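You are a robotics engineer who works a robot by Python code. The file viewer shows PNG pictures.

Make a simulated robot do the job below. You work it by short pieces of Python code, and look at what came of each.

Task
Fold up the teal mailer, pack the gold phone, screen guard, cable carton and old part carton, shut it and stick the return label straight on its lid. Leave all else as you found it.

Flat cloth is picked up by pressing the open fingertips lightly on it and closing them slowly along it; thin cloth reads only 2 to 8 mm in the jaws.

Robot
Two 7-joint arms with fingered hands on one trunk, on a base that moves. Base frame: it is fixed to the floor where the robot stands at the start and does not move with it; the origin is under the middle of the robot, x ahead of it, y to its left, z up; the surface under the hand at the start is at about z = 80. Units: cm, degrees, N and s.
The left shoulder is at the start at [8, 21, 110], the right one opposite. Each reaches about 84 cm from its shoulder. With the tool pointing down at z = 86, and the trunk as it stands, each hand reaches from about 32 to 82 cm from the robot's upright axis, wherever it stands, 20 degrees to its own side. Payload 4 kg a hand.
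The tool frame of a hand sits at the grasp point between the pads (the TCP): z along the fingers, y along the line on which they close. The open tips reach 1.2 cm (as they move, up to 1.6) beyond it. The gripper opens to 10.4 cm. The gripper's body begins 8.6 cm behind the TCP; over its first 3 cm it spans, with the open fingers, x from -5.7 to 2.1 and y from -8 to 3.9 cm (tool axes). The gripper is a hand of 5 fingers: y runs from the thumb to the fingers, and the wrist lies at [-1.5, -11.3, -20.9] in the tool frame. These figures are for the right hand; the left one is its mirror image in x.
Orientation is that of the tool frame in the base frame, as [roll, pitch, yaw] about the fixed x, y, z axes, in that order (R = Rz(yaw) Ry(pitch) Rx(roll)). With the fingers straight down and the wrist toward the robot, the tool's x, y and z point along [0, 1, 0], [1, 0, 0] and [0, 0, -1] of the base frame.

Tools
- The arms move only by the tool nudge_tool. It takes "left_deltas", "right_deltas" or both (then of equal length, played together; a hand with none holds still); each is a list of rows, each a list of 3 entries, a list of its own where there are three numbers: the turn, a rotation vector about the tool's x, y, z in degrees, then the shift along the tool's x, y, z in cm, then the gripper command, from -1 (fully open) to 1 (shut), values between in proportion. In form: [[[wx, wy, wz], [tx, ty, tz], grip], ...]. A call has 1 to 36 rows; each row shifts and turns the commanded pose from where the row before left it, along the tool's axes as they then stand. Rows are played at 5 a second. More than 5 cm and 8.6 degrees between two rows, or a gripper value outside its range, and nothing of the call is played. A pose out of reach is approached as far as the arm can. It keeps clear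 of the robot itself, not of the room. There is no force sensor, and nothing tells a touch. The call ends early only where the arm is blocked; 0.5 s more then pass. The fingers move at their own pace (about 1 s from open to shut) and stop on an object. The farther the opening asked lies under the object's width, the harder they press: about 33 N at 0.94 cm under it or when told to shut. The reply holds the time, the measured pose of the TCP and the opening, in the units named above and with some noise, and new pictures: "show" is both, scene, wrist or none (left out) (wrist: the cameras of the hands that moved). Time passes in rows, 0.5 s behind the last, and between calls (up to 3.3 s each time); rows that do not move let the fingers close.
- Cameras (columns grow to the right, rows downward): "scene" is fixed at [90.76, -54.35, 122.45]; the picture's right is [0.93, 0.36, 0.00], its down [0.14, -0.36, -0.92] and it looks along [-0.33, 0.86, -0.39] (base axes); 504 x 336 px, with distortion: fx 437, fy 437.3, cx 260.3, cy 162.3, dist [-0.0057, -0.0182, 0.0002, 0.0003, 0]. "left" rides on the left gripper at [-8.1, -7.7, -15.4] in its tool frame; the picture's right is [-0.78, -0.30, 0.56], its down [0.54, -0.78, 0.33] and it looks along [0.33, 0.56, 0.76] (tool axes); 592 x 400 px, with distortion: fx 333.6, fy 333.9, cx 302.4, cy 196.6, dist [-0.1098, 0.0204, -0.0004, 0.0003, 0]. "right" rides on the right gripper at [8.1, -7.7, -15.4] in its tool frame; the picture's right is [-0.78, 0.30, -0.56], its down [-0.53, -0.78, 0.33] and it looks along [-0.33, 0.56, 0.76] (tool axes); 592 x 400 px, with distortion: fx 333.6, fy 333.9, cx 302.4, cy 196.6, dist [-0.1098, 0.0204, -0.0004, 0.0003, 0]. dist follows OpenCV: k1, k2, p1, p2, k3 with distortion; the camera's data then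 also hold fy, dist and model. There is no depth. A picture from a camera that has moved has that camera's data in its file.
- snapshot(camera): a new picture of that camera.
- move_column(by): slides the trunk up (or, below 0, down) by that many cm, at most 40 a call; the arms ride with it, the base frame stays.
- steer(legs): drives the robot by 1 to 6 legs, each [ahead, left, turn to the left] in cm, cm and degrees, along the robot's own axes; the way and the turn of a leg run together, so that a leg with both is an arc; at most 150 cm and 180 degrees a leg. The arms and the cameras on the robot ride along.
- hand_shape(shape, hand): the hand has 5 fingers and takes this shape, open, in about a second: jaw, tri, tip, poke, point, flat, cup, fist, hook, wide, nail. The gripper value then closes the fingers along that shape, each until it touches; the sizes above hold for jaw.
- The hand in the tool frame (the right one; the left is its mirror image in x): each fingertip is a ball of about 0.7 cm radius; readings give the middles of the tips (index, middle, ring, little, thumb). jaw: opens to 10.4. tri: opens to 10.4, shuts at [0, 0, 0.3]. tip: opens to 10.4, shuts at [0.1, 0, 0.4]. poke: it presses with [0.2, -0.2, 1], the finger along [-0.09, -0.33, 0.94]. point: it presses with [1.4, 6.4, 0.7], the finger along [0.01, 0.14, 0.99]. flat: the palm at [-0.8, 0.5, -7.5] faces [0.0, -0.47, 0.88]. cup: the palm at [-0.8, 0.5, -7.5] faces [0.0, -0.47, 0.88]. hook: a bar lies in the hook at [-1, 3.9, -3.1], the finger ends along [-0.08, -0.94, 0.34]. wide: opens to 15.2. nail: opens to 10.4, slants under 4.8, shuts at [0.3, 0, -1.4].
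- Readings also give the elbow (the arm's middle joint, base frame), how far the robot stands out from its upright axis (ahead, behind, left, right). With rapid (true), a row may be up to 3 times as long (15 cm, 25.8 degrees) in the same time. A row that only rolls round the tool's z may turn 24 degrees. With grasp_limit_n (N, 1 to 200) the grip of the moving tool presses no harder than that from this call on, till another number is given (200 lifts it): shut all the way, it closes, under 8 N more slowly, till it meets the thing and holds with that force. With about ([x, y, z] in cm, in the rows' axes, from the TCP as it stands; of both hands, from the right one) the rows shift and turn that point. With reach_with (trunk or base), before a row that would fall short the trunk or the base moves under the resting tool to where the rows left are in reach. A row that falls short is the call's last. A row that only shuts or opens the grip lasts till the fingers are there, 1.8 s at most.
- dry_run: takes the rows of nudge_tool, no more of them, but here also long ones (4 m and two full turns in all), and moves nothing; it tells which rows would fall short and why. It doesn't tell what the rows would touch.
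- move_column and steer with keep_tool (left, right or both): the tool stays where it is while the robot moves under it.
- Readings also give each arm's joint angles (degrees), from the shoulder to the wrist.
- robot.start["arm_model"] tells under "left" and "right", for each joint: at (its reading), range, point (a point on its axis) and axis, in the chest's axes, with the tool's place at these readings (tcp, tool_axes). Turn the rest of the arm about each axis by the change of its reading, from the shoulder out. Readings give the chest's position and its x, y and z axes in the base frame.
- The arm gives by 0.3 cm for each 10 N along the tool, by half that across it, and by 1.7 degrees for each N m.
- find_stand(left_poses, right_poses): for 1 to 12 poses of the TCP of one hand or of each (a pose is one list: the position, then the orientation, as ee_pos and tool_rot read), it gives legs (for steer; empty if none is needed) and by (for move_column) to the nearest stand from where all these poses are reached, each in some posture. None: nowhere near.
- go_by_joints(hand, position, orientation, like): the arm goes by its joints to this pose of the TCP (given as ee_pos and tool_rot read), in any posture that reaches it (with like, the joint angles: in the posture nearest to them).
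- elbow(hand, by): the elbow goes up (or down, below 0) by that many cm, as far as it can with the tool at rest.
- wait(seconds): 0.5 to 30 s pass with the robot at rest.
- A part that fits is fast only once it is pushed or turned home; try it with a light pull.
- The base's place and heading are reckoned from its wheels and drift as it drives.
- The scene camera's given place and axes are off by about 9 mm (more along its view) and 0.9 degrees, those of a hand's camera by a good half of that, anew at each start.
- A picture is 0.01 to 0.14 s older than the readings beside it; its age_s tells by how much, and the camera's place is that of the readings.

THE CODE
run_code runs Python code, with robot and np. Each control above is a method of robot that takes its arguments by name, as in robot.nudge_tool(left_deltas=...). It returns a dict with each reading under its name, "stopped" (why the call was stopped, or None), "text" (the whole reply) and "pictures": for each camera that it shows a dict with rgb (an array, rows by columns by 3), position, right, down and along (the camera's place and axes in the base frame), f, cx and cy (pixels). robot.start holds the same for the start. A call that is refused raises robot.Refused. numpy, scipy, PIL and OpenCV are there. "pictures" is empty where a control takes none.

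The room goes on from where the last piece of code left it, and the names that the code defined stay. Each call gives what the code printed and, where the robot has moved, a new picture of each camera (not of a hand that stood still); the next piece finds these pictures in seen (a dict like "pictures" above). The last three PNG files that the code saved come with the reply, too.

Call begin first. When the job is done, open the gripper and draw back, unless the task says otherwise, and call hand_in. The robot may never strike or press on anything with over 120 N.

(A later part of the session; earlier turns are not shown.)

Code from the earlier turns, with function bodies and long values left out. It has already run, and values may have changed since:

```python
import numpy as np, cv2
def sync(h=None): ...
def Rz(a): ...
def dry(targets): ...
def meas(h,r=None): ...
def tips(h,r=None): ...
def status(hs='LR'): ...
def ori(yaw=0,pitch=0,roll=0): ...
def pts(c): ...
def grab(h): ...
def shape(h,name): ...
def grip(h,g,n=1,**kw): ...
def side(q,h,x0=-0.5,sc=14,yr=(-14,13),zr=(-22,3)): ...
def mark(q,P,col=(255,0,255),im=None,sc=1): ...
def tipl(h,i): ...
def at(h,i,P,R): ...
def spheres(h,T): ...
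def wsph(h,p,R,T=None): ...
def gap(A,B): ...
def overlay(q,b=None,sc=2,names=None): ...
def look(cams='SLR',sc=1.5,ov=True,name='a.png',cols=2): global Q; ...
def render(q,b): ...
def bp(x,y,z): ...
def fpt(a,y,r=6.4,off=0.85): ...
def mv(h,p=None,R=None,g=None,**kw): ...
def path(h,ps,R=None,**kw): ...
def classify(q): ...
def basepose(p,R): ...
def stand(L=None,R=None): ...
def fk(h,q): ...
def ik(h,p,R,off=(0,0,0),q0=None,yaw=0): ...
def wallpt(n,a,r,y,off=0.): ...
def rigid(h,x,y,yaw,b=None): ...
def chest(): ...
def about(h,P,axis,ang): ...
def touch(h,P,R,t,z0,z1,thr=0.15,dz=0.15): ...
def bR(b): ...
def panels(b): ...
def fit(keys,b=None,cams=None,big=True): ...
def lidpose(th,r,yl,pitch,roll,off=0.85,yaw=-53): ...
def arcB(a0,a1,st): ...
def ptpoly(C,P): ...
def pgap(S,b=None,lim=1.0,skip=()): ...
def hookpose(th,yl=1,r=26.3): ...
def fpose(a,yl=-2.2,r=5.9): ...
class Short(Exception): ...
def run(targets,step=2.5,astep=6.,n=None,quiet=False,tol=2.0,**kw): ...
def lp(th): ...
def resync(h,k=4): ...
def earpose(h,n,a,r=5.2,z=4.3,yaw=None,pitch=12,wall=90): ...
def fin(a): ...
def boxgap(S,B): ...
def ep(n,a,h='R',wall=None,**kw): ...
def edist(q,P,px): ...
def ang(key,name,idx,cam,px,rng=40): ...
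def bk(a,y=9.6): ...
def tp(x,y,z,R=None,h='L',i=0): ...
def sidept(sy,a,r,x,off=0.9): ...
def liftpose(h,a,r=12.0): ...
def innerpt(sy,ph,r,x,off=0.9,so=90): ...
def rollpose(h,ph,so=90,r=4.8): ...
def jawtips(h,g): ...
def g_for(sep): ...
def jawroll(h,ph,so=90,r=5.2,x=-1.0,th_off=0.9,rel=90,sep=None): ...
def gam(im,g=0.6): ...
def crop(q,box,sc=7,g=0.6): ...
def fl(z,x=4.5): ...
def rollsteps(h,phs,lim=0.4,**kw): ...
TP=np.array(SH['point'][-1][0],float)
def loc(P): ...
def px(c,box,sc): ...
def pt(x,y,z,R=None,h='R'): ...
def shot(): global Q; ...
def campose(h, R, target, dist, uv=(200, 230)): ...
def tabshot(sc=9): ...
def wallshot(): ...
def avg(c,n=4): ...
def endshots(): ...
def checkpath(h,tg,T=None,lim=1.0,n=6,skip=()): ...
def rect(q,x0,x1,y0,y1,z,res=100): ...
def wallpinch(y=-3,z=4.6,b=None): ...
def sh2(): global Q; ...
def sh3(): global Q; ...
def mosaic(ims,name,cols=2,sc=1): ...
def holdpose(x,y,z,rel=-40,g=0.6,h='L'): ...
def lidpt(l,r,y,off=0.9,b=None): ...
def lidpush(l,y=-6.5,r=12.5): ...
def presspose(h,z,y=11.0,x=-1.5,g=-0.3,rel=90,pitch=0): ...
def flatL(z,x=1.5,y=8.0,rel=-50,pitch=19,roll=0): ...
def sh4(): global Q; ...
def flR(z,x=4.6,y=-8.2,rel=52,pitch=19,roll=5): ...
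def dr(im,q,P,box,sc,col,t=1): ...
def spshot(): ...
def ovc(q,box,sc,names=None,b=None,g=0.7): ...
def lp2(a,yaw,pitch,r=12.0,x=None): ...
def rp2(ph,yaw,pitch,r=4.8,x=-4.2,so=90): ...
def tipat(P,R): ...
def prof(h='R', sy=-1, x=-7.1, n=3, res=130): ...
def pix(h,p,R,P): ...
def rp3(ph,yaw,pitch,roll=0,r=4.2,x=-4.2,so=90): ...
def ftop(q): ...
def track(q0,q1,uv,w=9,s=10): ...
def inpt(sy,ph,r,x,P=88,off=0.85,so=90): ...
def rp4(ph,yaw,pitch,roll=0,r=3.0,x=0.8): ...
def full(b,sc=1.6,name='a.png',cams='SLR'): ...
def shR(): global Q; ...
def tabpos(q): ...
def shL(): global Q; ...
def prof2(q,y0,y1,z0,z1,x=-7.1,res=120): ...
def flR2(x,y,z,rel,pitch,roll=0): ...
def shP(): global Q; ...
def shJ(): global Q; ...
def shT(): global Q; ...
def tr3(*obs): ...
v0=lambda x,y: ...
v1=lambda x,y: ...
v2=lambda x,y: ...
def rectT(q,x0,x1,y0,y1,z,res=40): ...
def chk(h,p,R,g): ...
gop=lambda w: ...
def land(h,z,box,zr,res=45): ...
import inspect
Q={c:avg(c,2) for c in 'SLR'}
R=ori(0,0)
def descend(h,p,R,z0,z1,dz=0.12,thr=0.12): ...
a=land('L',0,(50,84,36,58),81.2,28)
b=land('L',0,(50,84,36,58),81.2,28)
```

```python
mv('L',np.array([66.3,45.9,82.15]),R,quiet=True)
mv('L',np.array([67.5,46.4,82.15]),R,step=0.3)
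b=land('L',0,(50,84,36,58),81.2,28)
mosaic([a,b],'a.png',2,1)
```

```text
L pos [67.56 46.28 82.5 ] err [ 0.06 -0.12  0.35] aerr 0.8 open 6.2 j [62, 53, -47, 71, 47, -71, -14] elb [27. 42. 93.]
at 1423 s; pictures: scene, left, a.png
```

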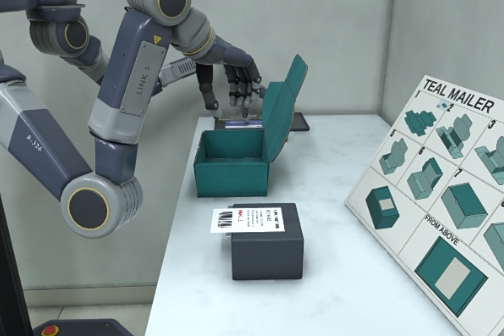

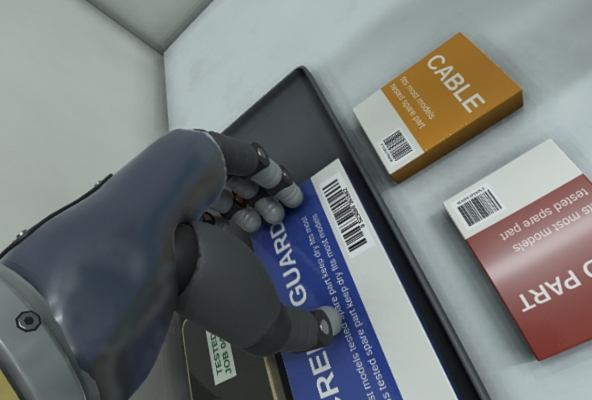

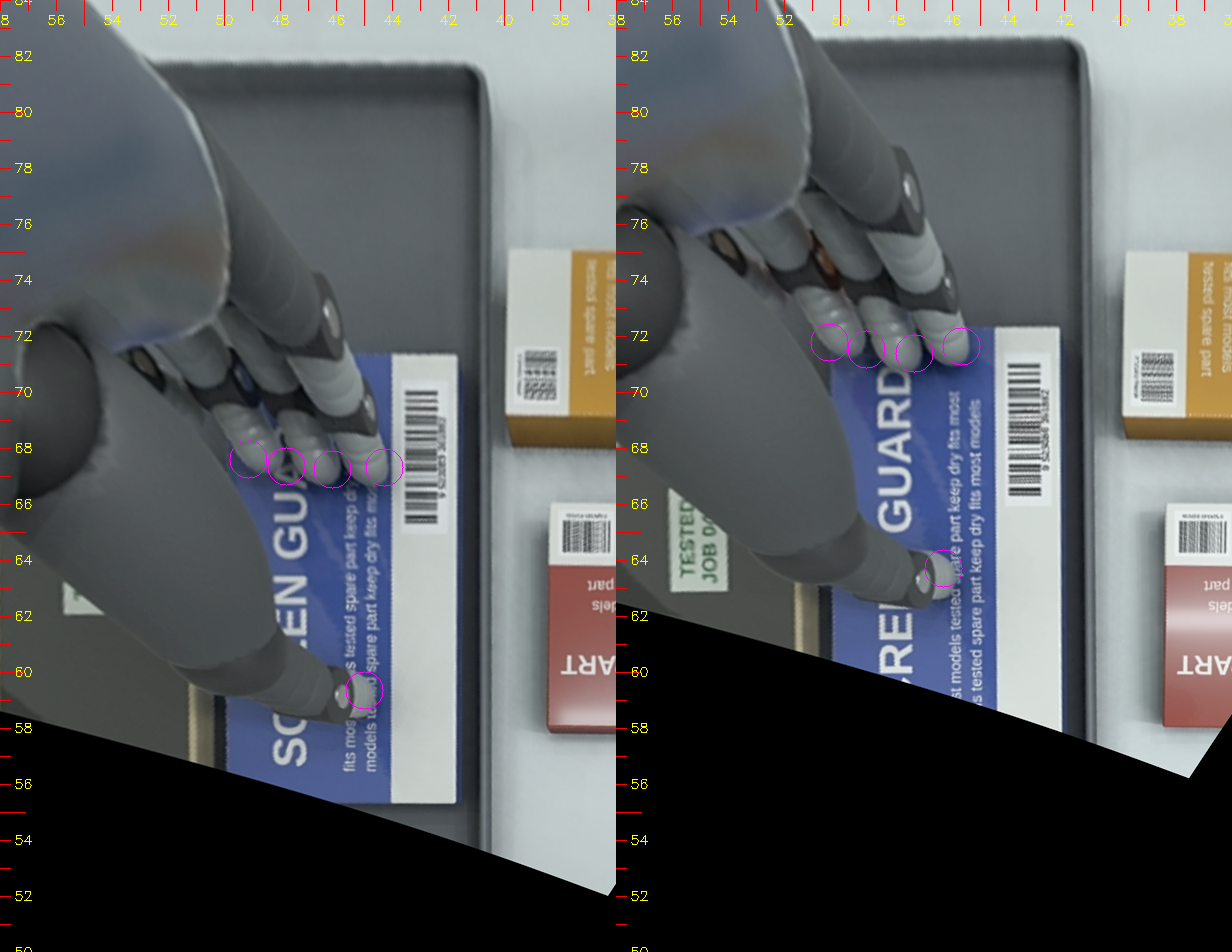

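```python
mv('L',np.array([66.3,45.6,82.15]),R,step=0.3)
mv('L',np.array([66.3,45.6,85]),R,step=0.7)
b=land('L',0,(50,84,36,58),81.2,28)
mv('L',np.array([54.0,45.6,85]),R,1.0)
grip('L',1,n=3)
c=land('L',0,(46,80,36,58),81.2,28)
mosaic([a,b,c],'a.png',3,1); print(np.round(tips('L'),2))
```

```text
L pos [66.55 45.67 82.4 ] err [0.25 0.07 0.25] aerr 0.7 open 6.64 j [64, 52, -49, 75, 46, -72, -13] elb [26. 42. 93.]
L pos [66.26 45.53 85.04] err [-0.04 -0.07  0.04] aerr 0.2 open 6.66 j [63, 54, -47, 77, 48, -76, -11] elb [27. 43. 93.]
L pos [54.06 45.41 84.9 ] err [ 0.06 -0.19 -0.1 ] aerr 0.3 open 0.74 j [84, 40, -49, 100, 48, -88, -17] elb [18. 39. 88.]
[[54.4  45.   84.5 ]
 [54.18 46.72 84.47]
 [54.4  48.4  84.76]
 [54.62 49.9  86.07]
 [53.57 45.74 84.6 ]]
at 1429 s; pictures: scene, left, a.png
```

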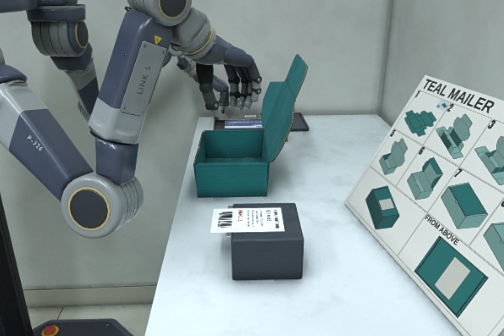

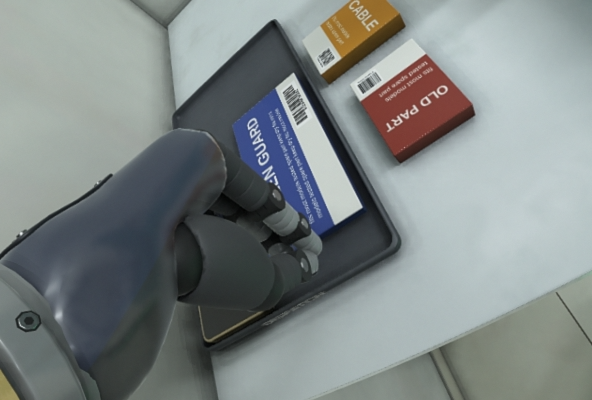

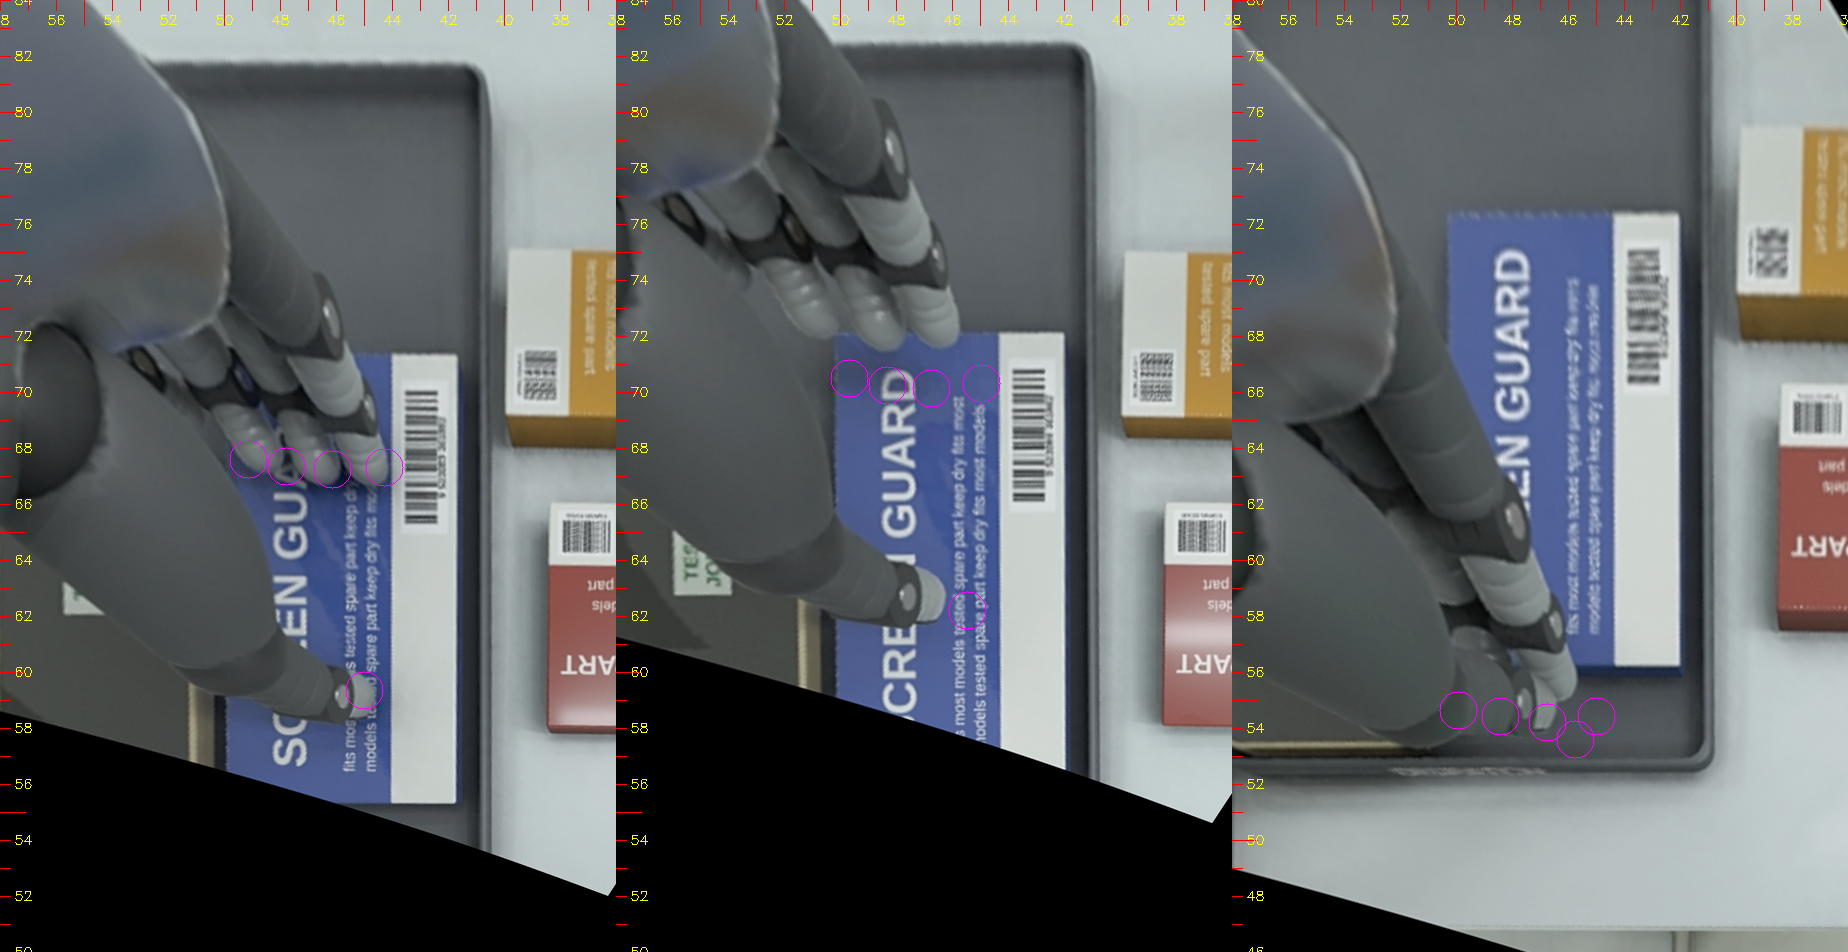

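```python
mv('L',np.array([54.55,45.5,83]),R,step=1,quiet=True)
mv('L',np.array([54.55,45.5,81.65]),R,step=0.4)
mv('L',np.array([55.3,45.5,81.65]),R,step=0.4,quiet=True)
mv('L',np.array([59.3,46.3,81.65]),R,step=0.5)
b=land('L',0,(50,84,36,58),81.2,28)
mosaic([b,Q['L']['rgb']],'a.png',2,1)
```

```text
L pos [54.65 45.44 81.66] err [ 0.1  -0.06  0.01] aerr 0.2 open 0.0 j [84, 37, -52, 98, 45, -83, -19] elb [18. 38. 87.]
L pos [59.25 46.32 81.68] err [-0.05  0.02  0.03] aerr 0.1 open 0.0 j [76, 43, -50, 88, 46, -78, -17] elb [21. 40. 89.]
at 1434 s; pictures: scene, left, a.png
```

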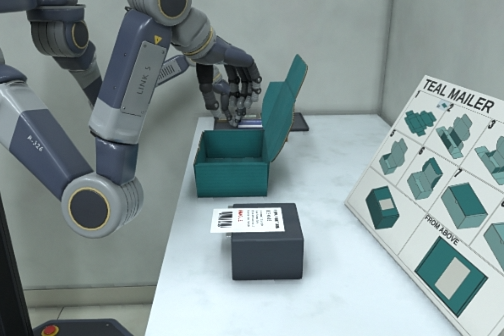

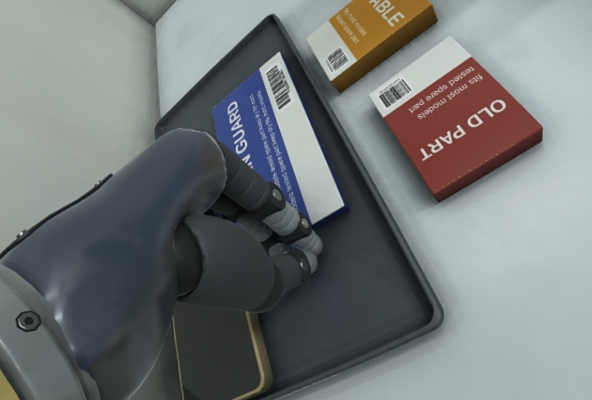

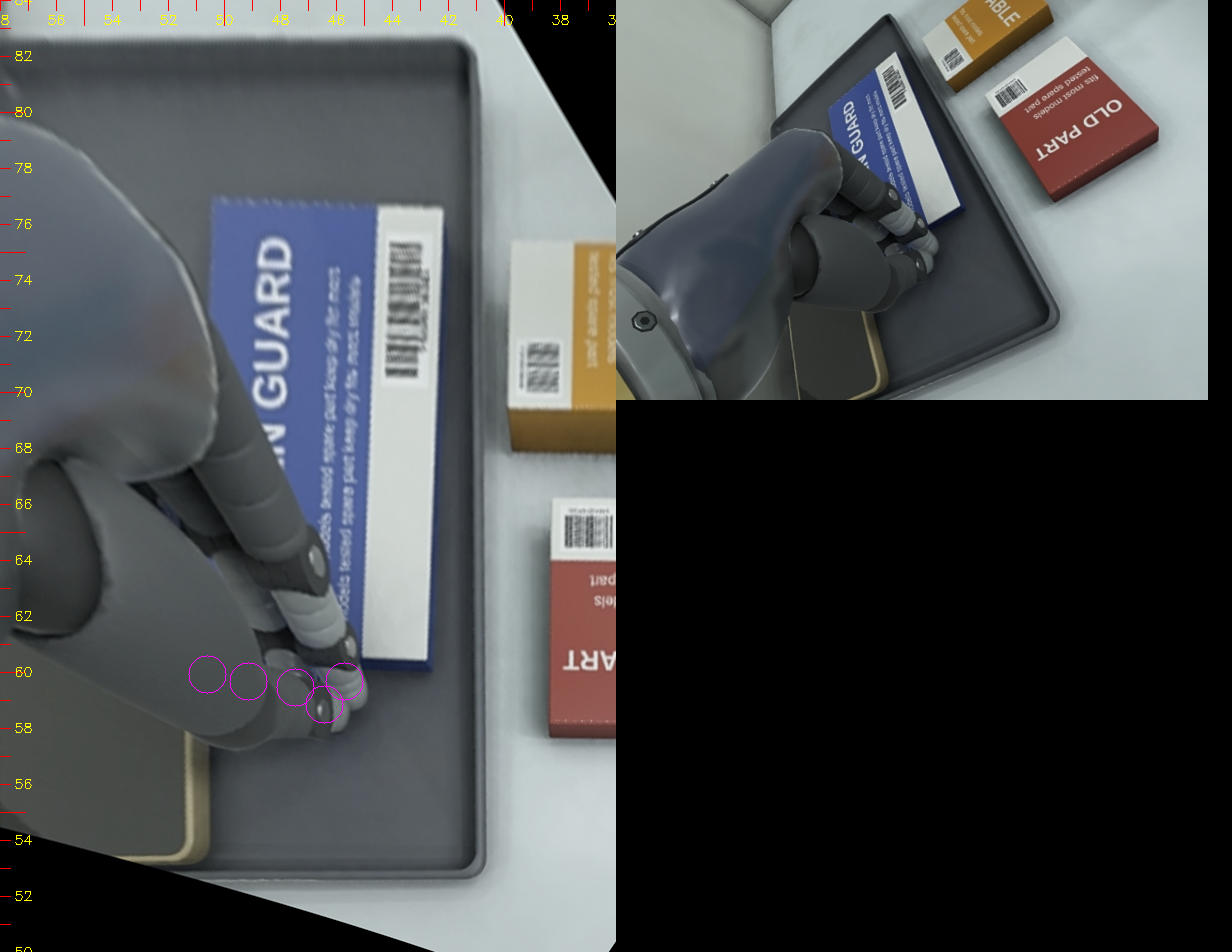

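```python
R5=ori(5,0)
run({'L':[(np.array([58.8,45.6,81.7]),R5,None),(np.array([59.4,45.6,81.65]),R5,None),(np.array([63.3,46.3,81.65]),R5,None)]},step=0.5)
b=land('L',0,(50,84,36,58),81.3,28)
mosaic([b,Q['L']['rgb']],'a.png',2,1)
```

```text
L pos [63.36 46.28 81.62] err [ 0.06 -0.02 -0.03] aerr 0.1 open 0.0 j [69, 47, -50, 82, 42, -74, -9] elb [24. 41. 90.]
at 1437 s; pictures: scene, left, a.png
```

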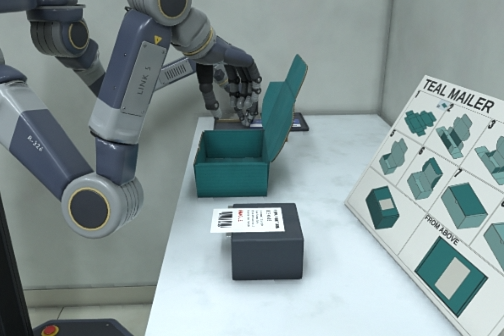

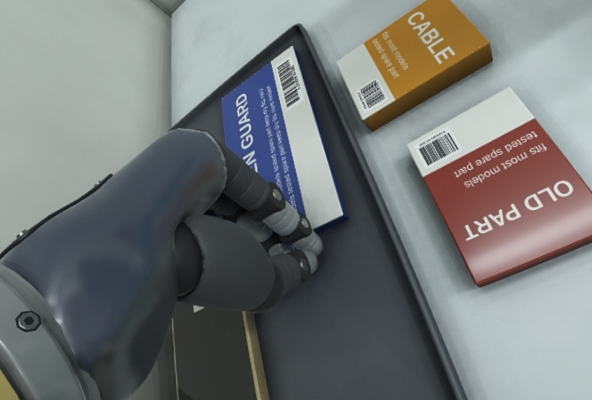

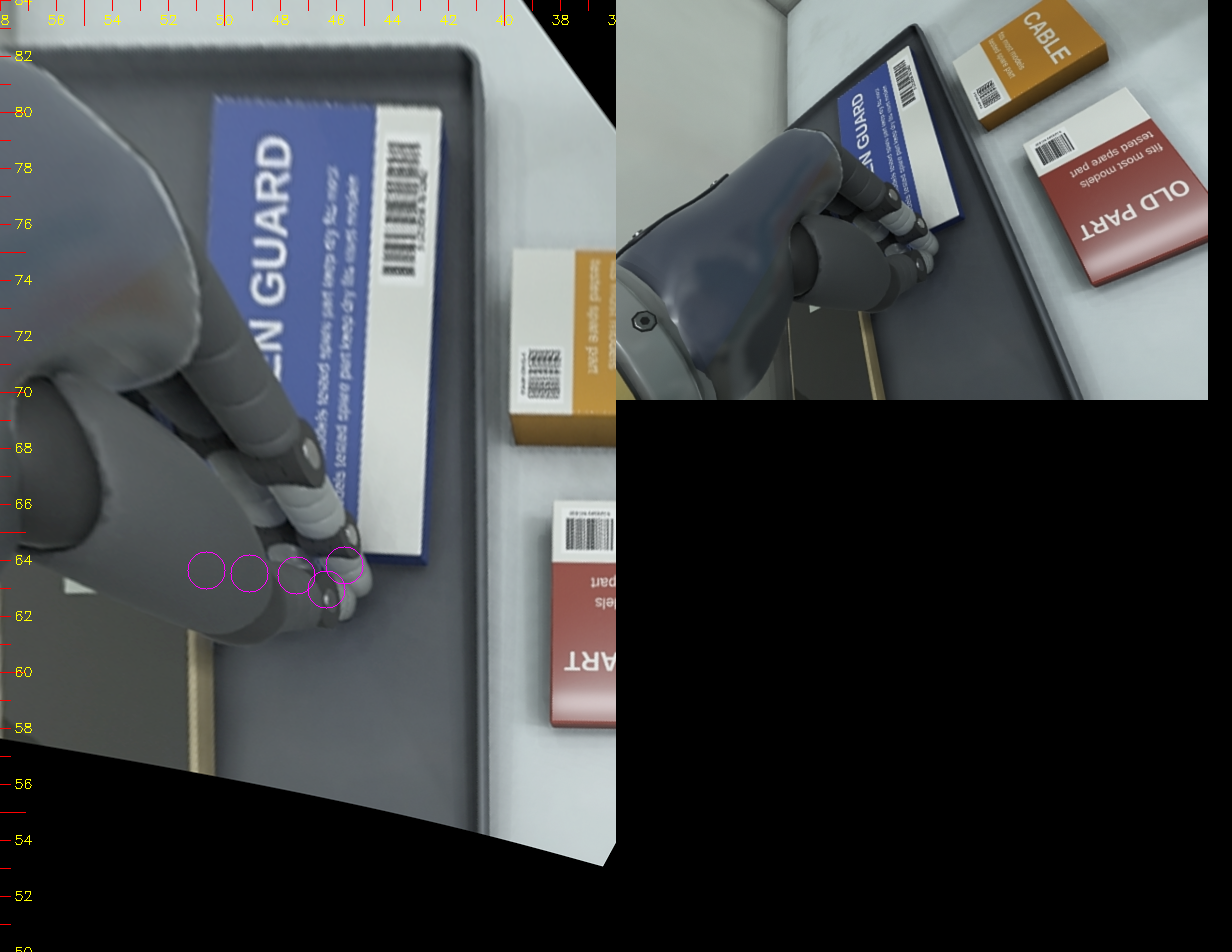

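```python
mv('L',np.array([62.6,46.2,81.8]),R5,quiet=True)
mv('L',np.array([62.6,46.2,86]),R5,quiet=True)
Rg=ori(87.3,0)
for p in [(72.7,47.05,85),(72.7,47.05,81.65)]: print(chk('L',np.array(p),Rg,gop(9)))
checkpath('L',[(np.array([66,46,88]),ori(45,0)),(np.array([72.7,47.05,85]),Rg)],jawtips('L',gop(9)),lim=3)
print(dry({'L':[(np.array([66,46,88]),ori(45,0),None),(np.array([72.7,47.05,85]),Rg,None),(np.array([72.7,47.05,81.6]),Rg,None)]}))
```

```text
('ymax 54.7 md2', {}, (0.0, [33, 70, -51, 43, 11, -95, 83], [41.0, 37.0, 100.0], [71.0, 36.0, 106.0]), [[73.4, 51.9, 84.6], [71.9, 52.1, 84.7], [70.1, 51.8, 84.8], [68.6, 51.6, 86.3], [72.5, 42.0, 84.8]])
('ymax 54.7 md2', {}, (0.0, [33, 67, -52, 41, 10, -91, 85], [41.0, 37.0, 99.0], [71.0, 36.0, 103.0]), [[73.4, 51.9, 81.3], [71.9, 52.1, 81.3], [70.1, 51.8, 81.4], [68.6, 51.6, 82.9], [72.5, 42.0, 81.4]])
{} minz 85.3 disp 54.5 tray 1.3 other 40.8 (0.0, [55, 55, -47, 83, 17, -91, 40], [31.0, 41.0, 93.0], [57.0, 39.0, 109.0])
{} minz 83.9 disp 54.4 tray -0.1 other 40.3 (0.0, [33, 70, -51, 43, 11, -95, 83], [41.0, 37.0, 100.0], [71.0, 36.0, 106.0])
every row is in reach
left fingertips at the last pose, as now bent (base frame): [[47.1, 73.5, 81.2], [45.6, 72.6, 81.2], [44.0, 72.2, 81.5], [42.5, 71.8, 82.8], [46.8, 72.5, 81.4]]
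at 1438 s; pictures: scene, left
```

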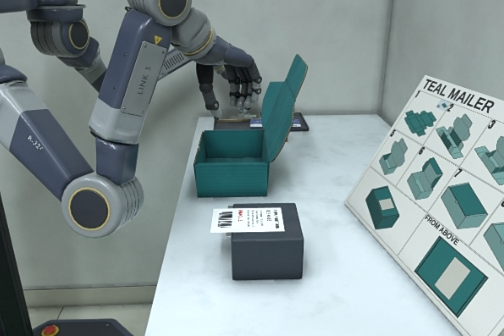

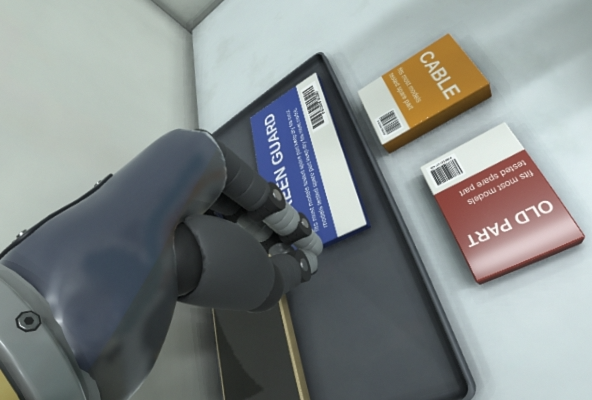

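```python
run({'L':[(np.array([66,46,88]),ori(45,0),gop(9.2)),(np.array([72.7,47.05,86]),Rg,None),(np.array([72.7,47.05,83.3]),Rg,None)]})
b=land('L',0,(60,84,36,58),81.4,40); print(np.round(tips('L'),2))
mosaic([b,Q['L']['rgb']],'a.png',2,1)
```

```text
L pos [72.69 46.96 83.28] err [-0.01 -0.09 -0.02] aerr 0.1 open 9.33 j [31, 66, -43, 44, 2, -95, 81] elb [40. 36. 98.]
[[73.56 52.26 82.87]
 [71.82 52.28 82.82]
 [70.19 52.51 83.21]
 [68.6  52.42 84.93]
 [72.38 41.5  83.07]]
at 1442 s; pictures: scene, left, a.png
```

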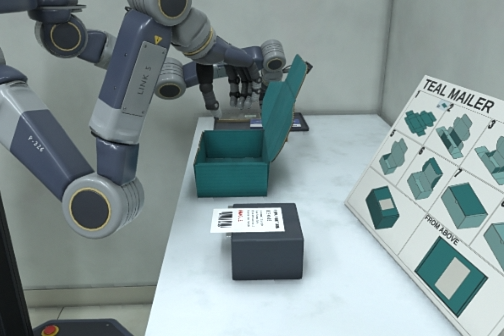

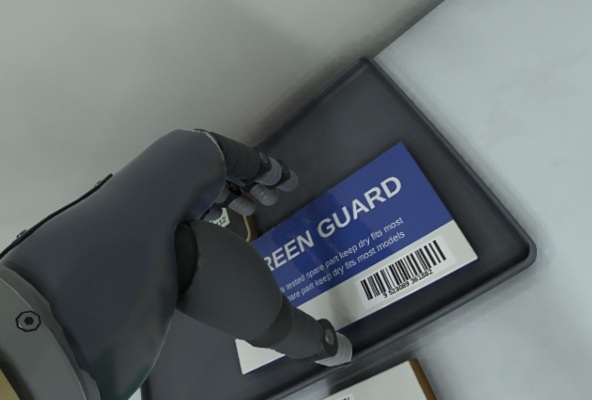

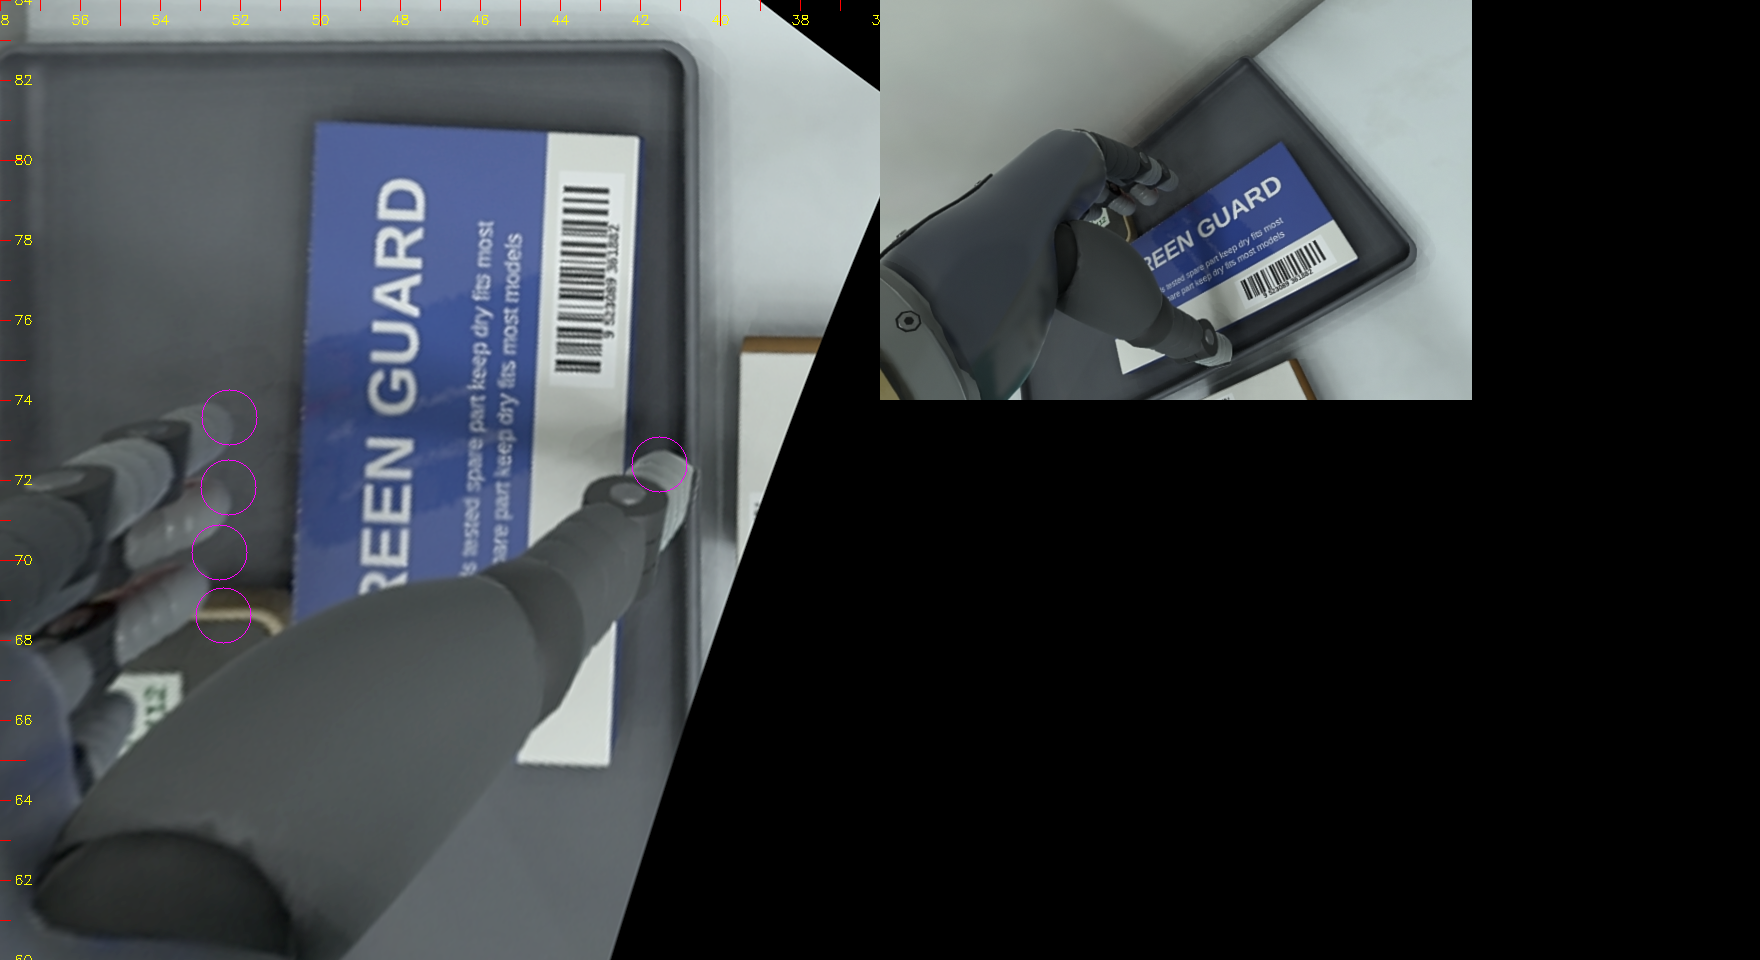

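```python
mv('L',np.array([73.2,47.2,82.9]),Rg,step=0.4,quiet=True)
mv('L',np.array([73.2,47.2,81.55]),Rg,step=0.4); print(np.round(tips('L'),2))
run({'L':[(np.array([73.2,46.75,81.55]),Rg,gop(8.2))]},n=3)
grip('L',1,n=5,grasp_limit_n=12); status('L'); print(np.round(tips('L'),2))
mv('L',np.array([73.2,46.7,84]),Rg,step=0.6)
Q['L']=avg('L',2); mosaic([Q['L']['rgb']],'a.png',1,1.6)
```

```text
L pos [73.11 47.21 82.07] err [-0.09  0.01  0.52] aerr 0.8 open 9.28 j [30, 66, -43, 40, 2, -91, 81] elb [40. 35. 98.]
[[73.99 52.51 81.61]
 [72.25 52.53 81.55]
 [70.62 52.77 81.93]
 [69.03 52.7  83.64]
 [72.73 41.6  81.98]]
L pos [73.38 46.42 82.21] err [ 0.18 -0.33  0.66] aerr 1.1 open 8.4 j [30, 66, -42, 41, 3, -92, 82] elb [40. 35. 98.]
L pos [73.35 46.48 82.18] err [ 0.15 -0.27  0.63] aerr 1.0 open 7.76 j [30, 66, -42, 41, 2, -92, 82] elb [40. 35. 98.]
[[74.15 50.82 81.68]
 [72.45 50.88 81.74]
 [70.7  50.69 82.06]
 [69.23 50.98 83.42]
 [72.99 41.76 81.93]]
L pos [73.13 46.61 84.01] err [-0.07 -0.09  0.01] aerr 0.2 open 4.84 j [30, 67, -42, 43, 2, -95, 81] elb [41. 35. 99.]
at 1450 s; pictures: scene, left, a.png
```

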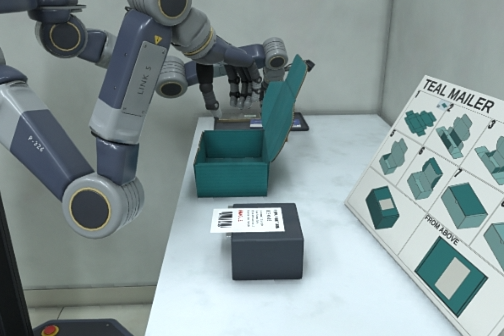

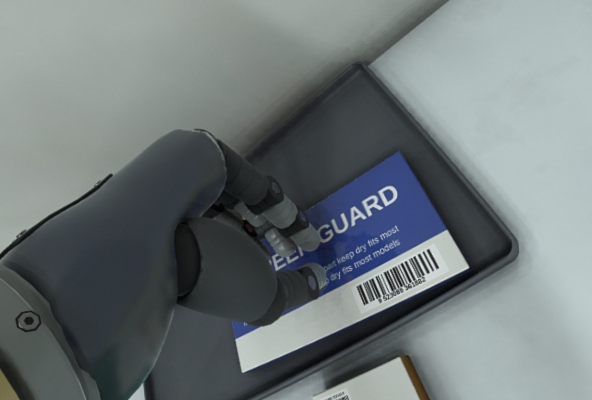

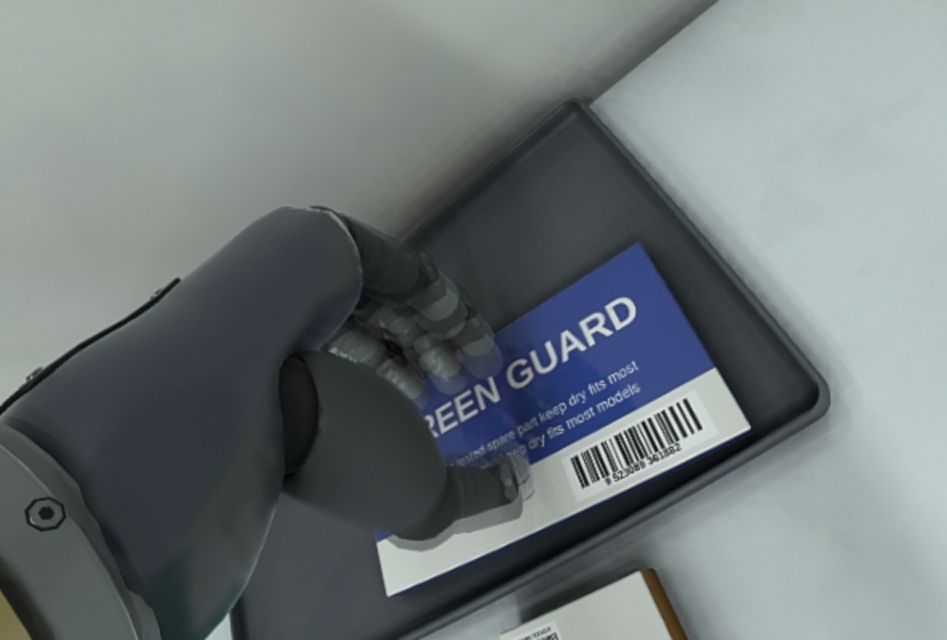

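```python
mv('L',np.array([75.5,45.3,84]),Rg,gop(2.5)); grip('L',gop(2.5),n=4)
a=land('L',0,(60,84,36,60),81.4,36)
mv('L',np.array([75.5,45.3,82.2]),Rg,step=0.4)
P=np.array([68,50.8,82.2])
tg=[(P+Rz(k)@(np.array([75.5,45.3,82.2])-P)+np.array([0,0.3*k/12,0]),Rz(k)@Rg,None) for k in (3,6,9,12)]
run({'L':tg},step=0.3)
b=land('L',0,(60,84,36,60),81.4,36)
mosaic([a,b],'a.png',2,1)
```

```text
L pos [75.51 45.19 84.02] err [ 0.01 -0.11  0.02] aerr 0.2 open 2.17 j [24, 71, -42, 33, 2, -92, 82] elb [ 42.  33. 101.]
L pos [75.67 45.22 82.51] err [ 0.17 -0.08  0.31] aerr 0.1 open 2.2 j [24, 70, -42, 31, 2, -89, 83] elb [ 42.  33. 101.]
L pos [75.9  46.51 82.41] err [-0.58 -0.77  0.21] aerr 3.6 open 2.68 j [20, 76, -40, 18, 2, -87, 89] elb [ 44.  32. 103.]
at 1456 s; pictures: scene, left, a.png
```

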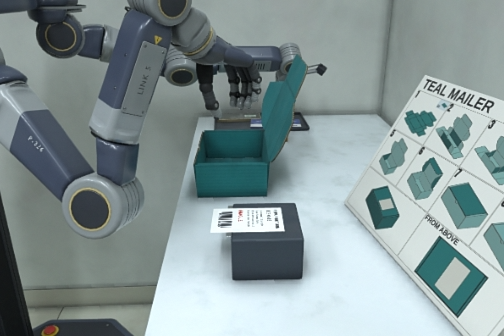

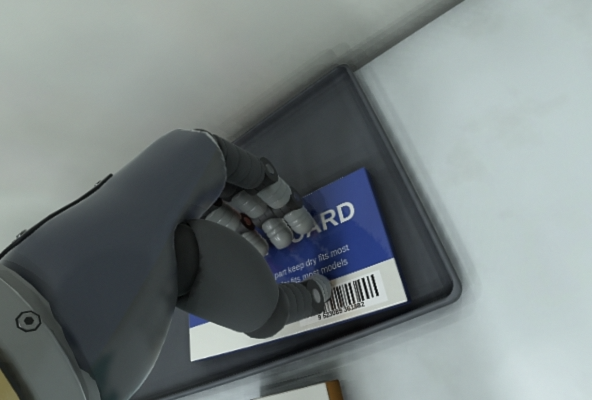

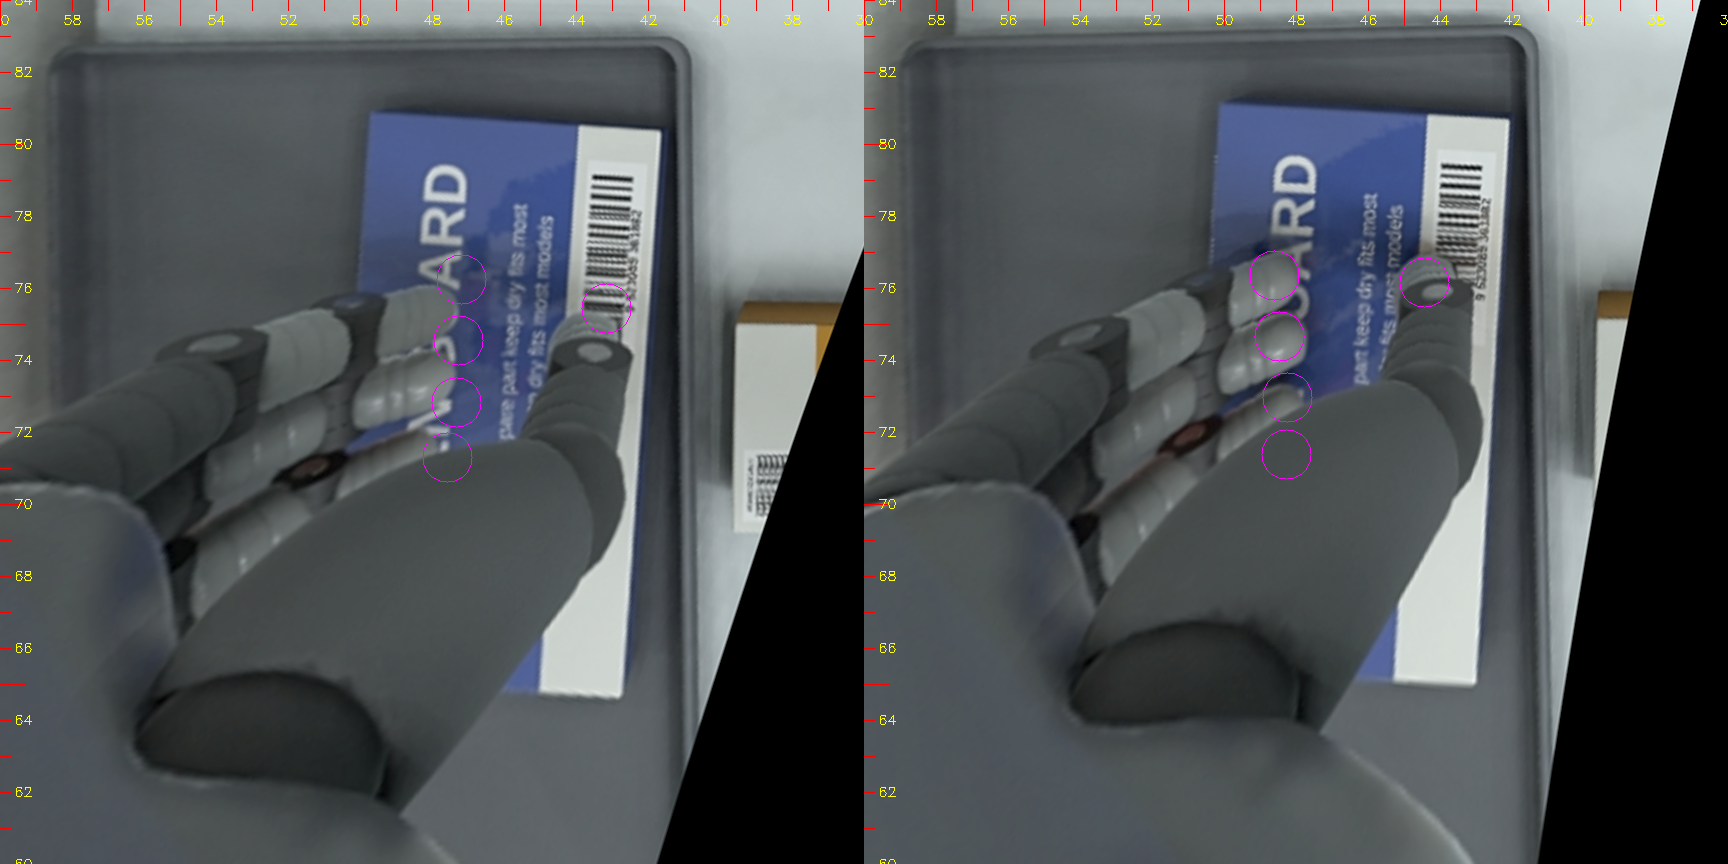

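```python
sync('L')
run({'L':[(np.array([75,46.3,85.5]),Rg,None),(np.array([68,45,88]),ori(45,0),None),(np.array([68,44,87]),ori(0,0),None)]})
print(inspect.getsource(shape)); print(TP)
shape('L','point'); status('L'); print(np.round(tipl('L'),2))
b=land('L',0,(60,84,36,60),81.3,36)
mosaic([b,Q['L']['rgb']],'a.png',2,1)
```

```text
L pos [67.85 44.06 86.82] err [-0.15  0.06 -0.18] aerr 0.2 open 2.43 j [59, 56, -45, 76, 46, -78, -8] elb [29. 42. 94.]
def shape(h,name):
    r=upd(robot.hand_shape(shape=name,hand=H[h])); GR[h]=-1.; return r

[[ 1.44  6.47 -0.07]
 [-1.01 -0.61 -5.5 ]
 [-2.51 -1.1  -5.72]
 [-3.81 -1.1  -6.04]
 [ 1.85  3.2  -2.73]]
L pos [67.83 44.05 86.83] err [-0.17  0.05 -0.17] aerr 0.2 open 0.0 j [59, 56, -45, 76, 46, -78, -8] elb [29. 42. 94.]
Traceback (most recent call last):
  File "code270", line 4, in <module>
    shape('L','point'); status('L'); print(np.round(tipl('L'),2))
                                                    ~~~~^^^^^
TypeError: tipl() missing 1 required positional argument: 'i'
at 1462 s; pictures: scene, left
```

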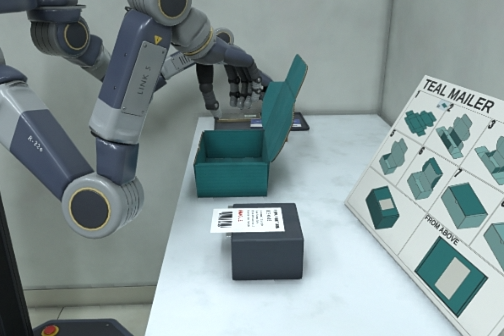

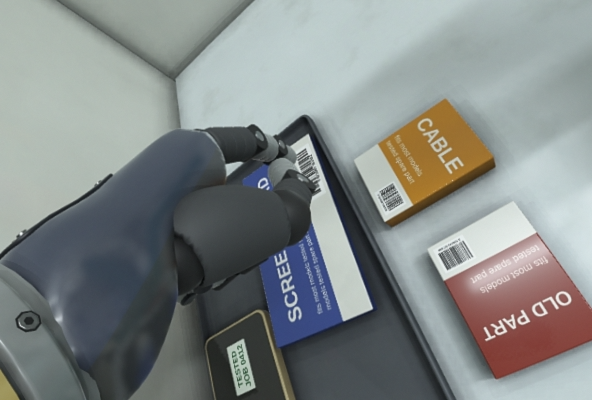

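```python
print(np.round(tips('L'),2))
TPL=TP*np.array([-1,1,1])
def pp(P,R): return np.array(P,float)-R@TPL[0]
R=ori(0,0)
mv('L',pp((74,41.9,83.3),R),R)
b=land('L',0,(60,84,36,60),81.3,40);print(np.round(tips('L'),2))
mosaic([b,Q['L']['rgb']],'a.png',2,1)
```

```text
[[74.28 42.64 86.99]
 [67.06 45.03 92.12]
 [66.83 46.56 92.9 ]
 [66.73 47.82 92.95]
 [71.21 42.16 89.59]]
L pos [67.4  43.36 83.21] err [-0.13  0.02 -0.02] aerr 0.2 open 0.0 j [61, 51, -48, 77, 44, -74, -9] elb [27. 41. 92.]
[[73.67 41.97 83.25]
 [66.72 44.37 88.87]
 [66.43 45.84 89.54]
 [66.46 47.07 89.86]
 [70.46 41.64 85.9 ]]
at 1463 s; pictures: scene, left, a.png
```

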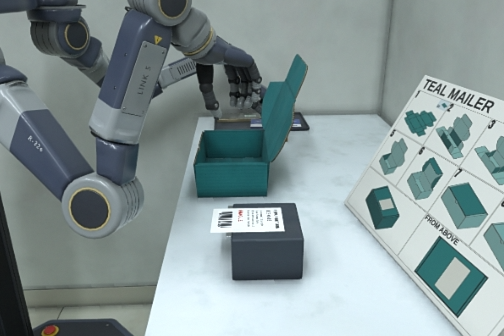

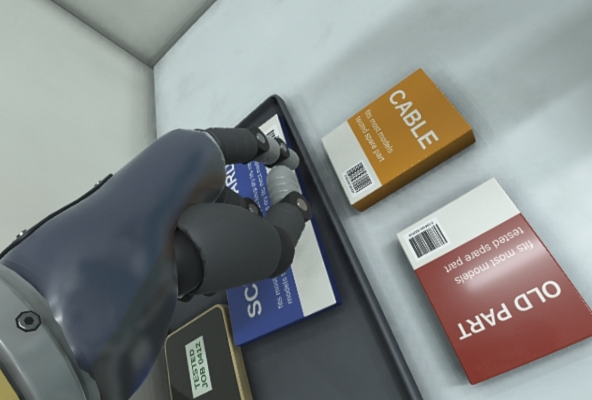

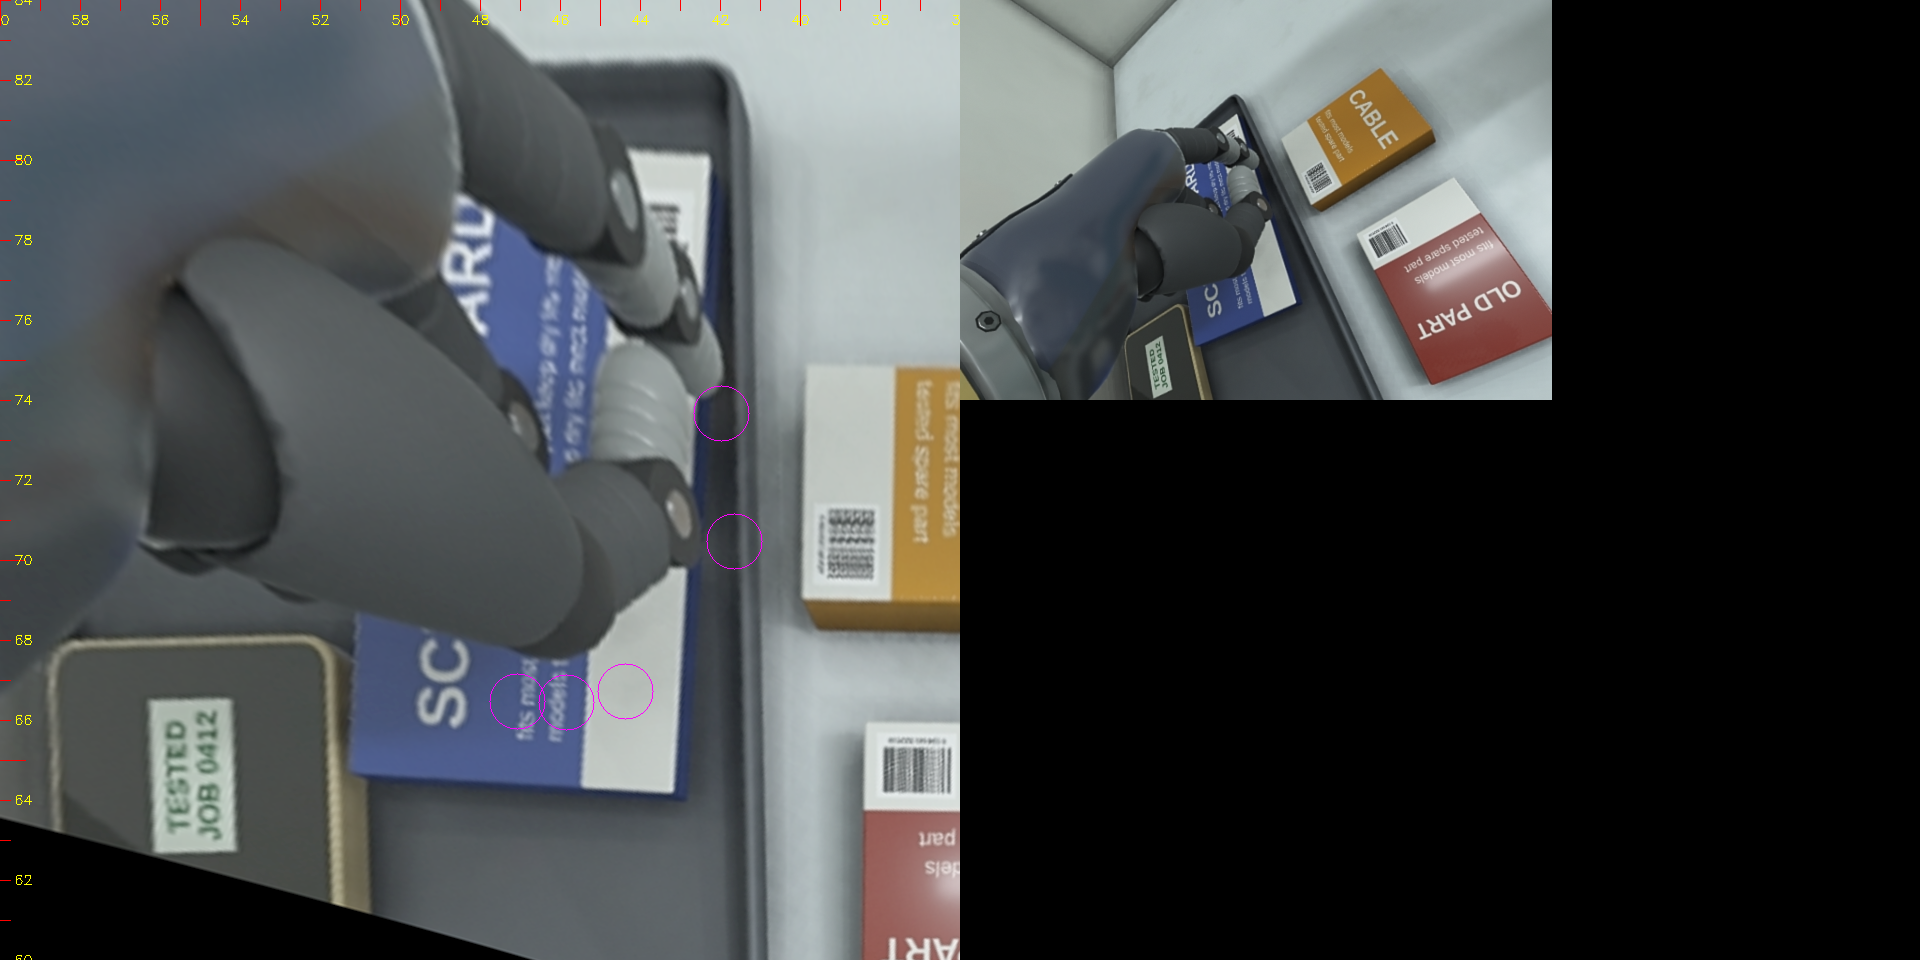

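```python
mv('L',pp((74.6,42.1,82.4),R),R,step=0.5,quiet=True)
mv('L',pp((74.6,42.1,81.55),R),R,step=0.3); print(np.round(tips('L')[0],2))
mv('L',pp((74.8,42.8,81.4),R),R,step=0.25); print(np.round(tips('L')[0],2))
mv('L',pp((75.2,43.9,81.3),R),R,step=0.25); print(np.round(tips('L')[0],2))
b=land('L',0,(60,84,36,60),81.2,40)
mosaic([b,Q['L']['rgb']],'a.png',2,1)
```

```text
L pos [68.16 43.65 81.36] err [ 0.03  0.11 -0.12] aerr 0.3 open 0.0 j [60, 50, -48, 74, 44, -71, -10] elb [28. 41. 92.]
[74.42 42.32 81.35]
L pos [68.34 44.4  81.2 ] err [ 0.01  0.16 -0.13] aerr 0.2 open 0.0 j [60, 51, -47, 72, 44, -71, -12] elb [28. 41. 92.]
[74.68 43.01 81.21]
L pos [68.71 45.44 81.22] err [-0.02  0.1  -0.01] aerr 0.2 open 0.0 j [59, 52, -47, 70, 45, -70, -14] elb [28. 41. 93.]
[75.04 44.05 81.23]
at 1468 s; pictures: scene, left, a.png
```

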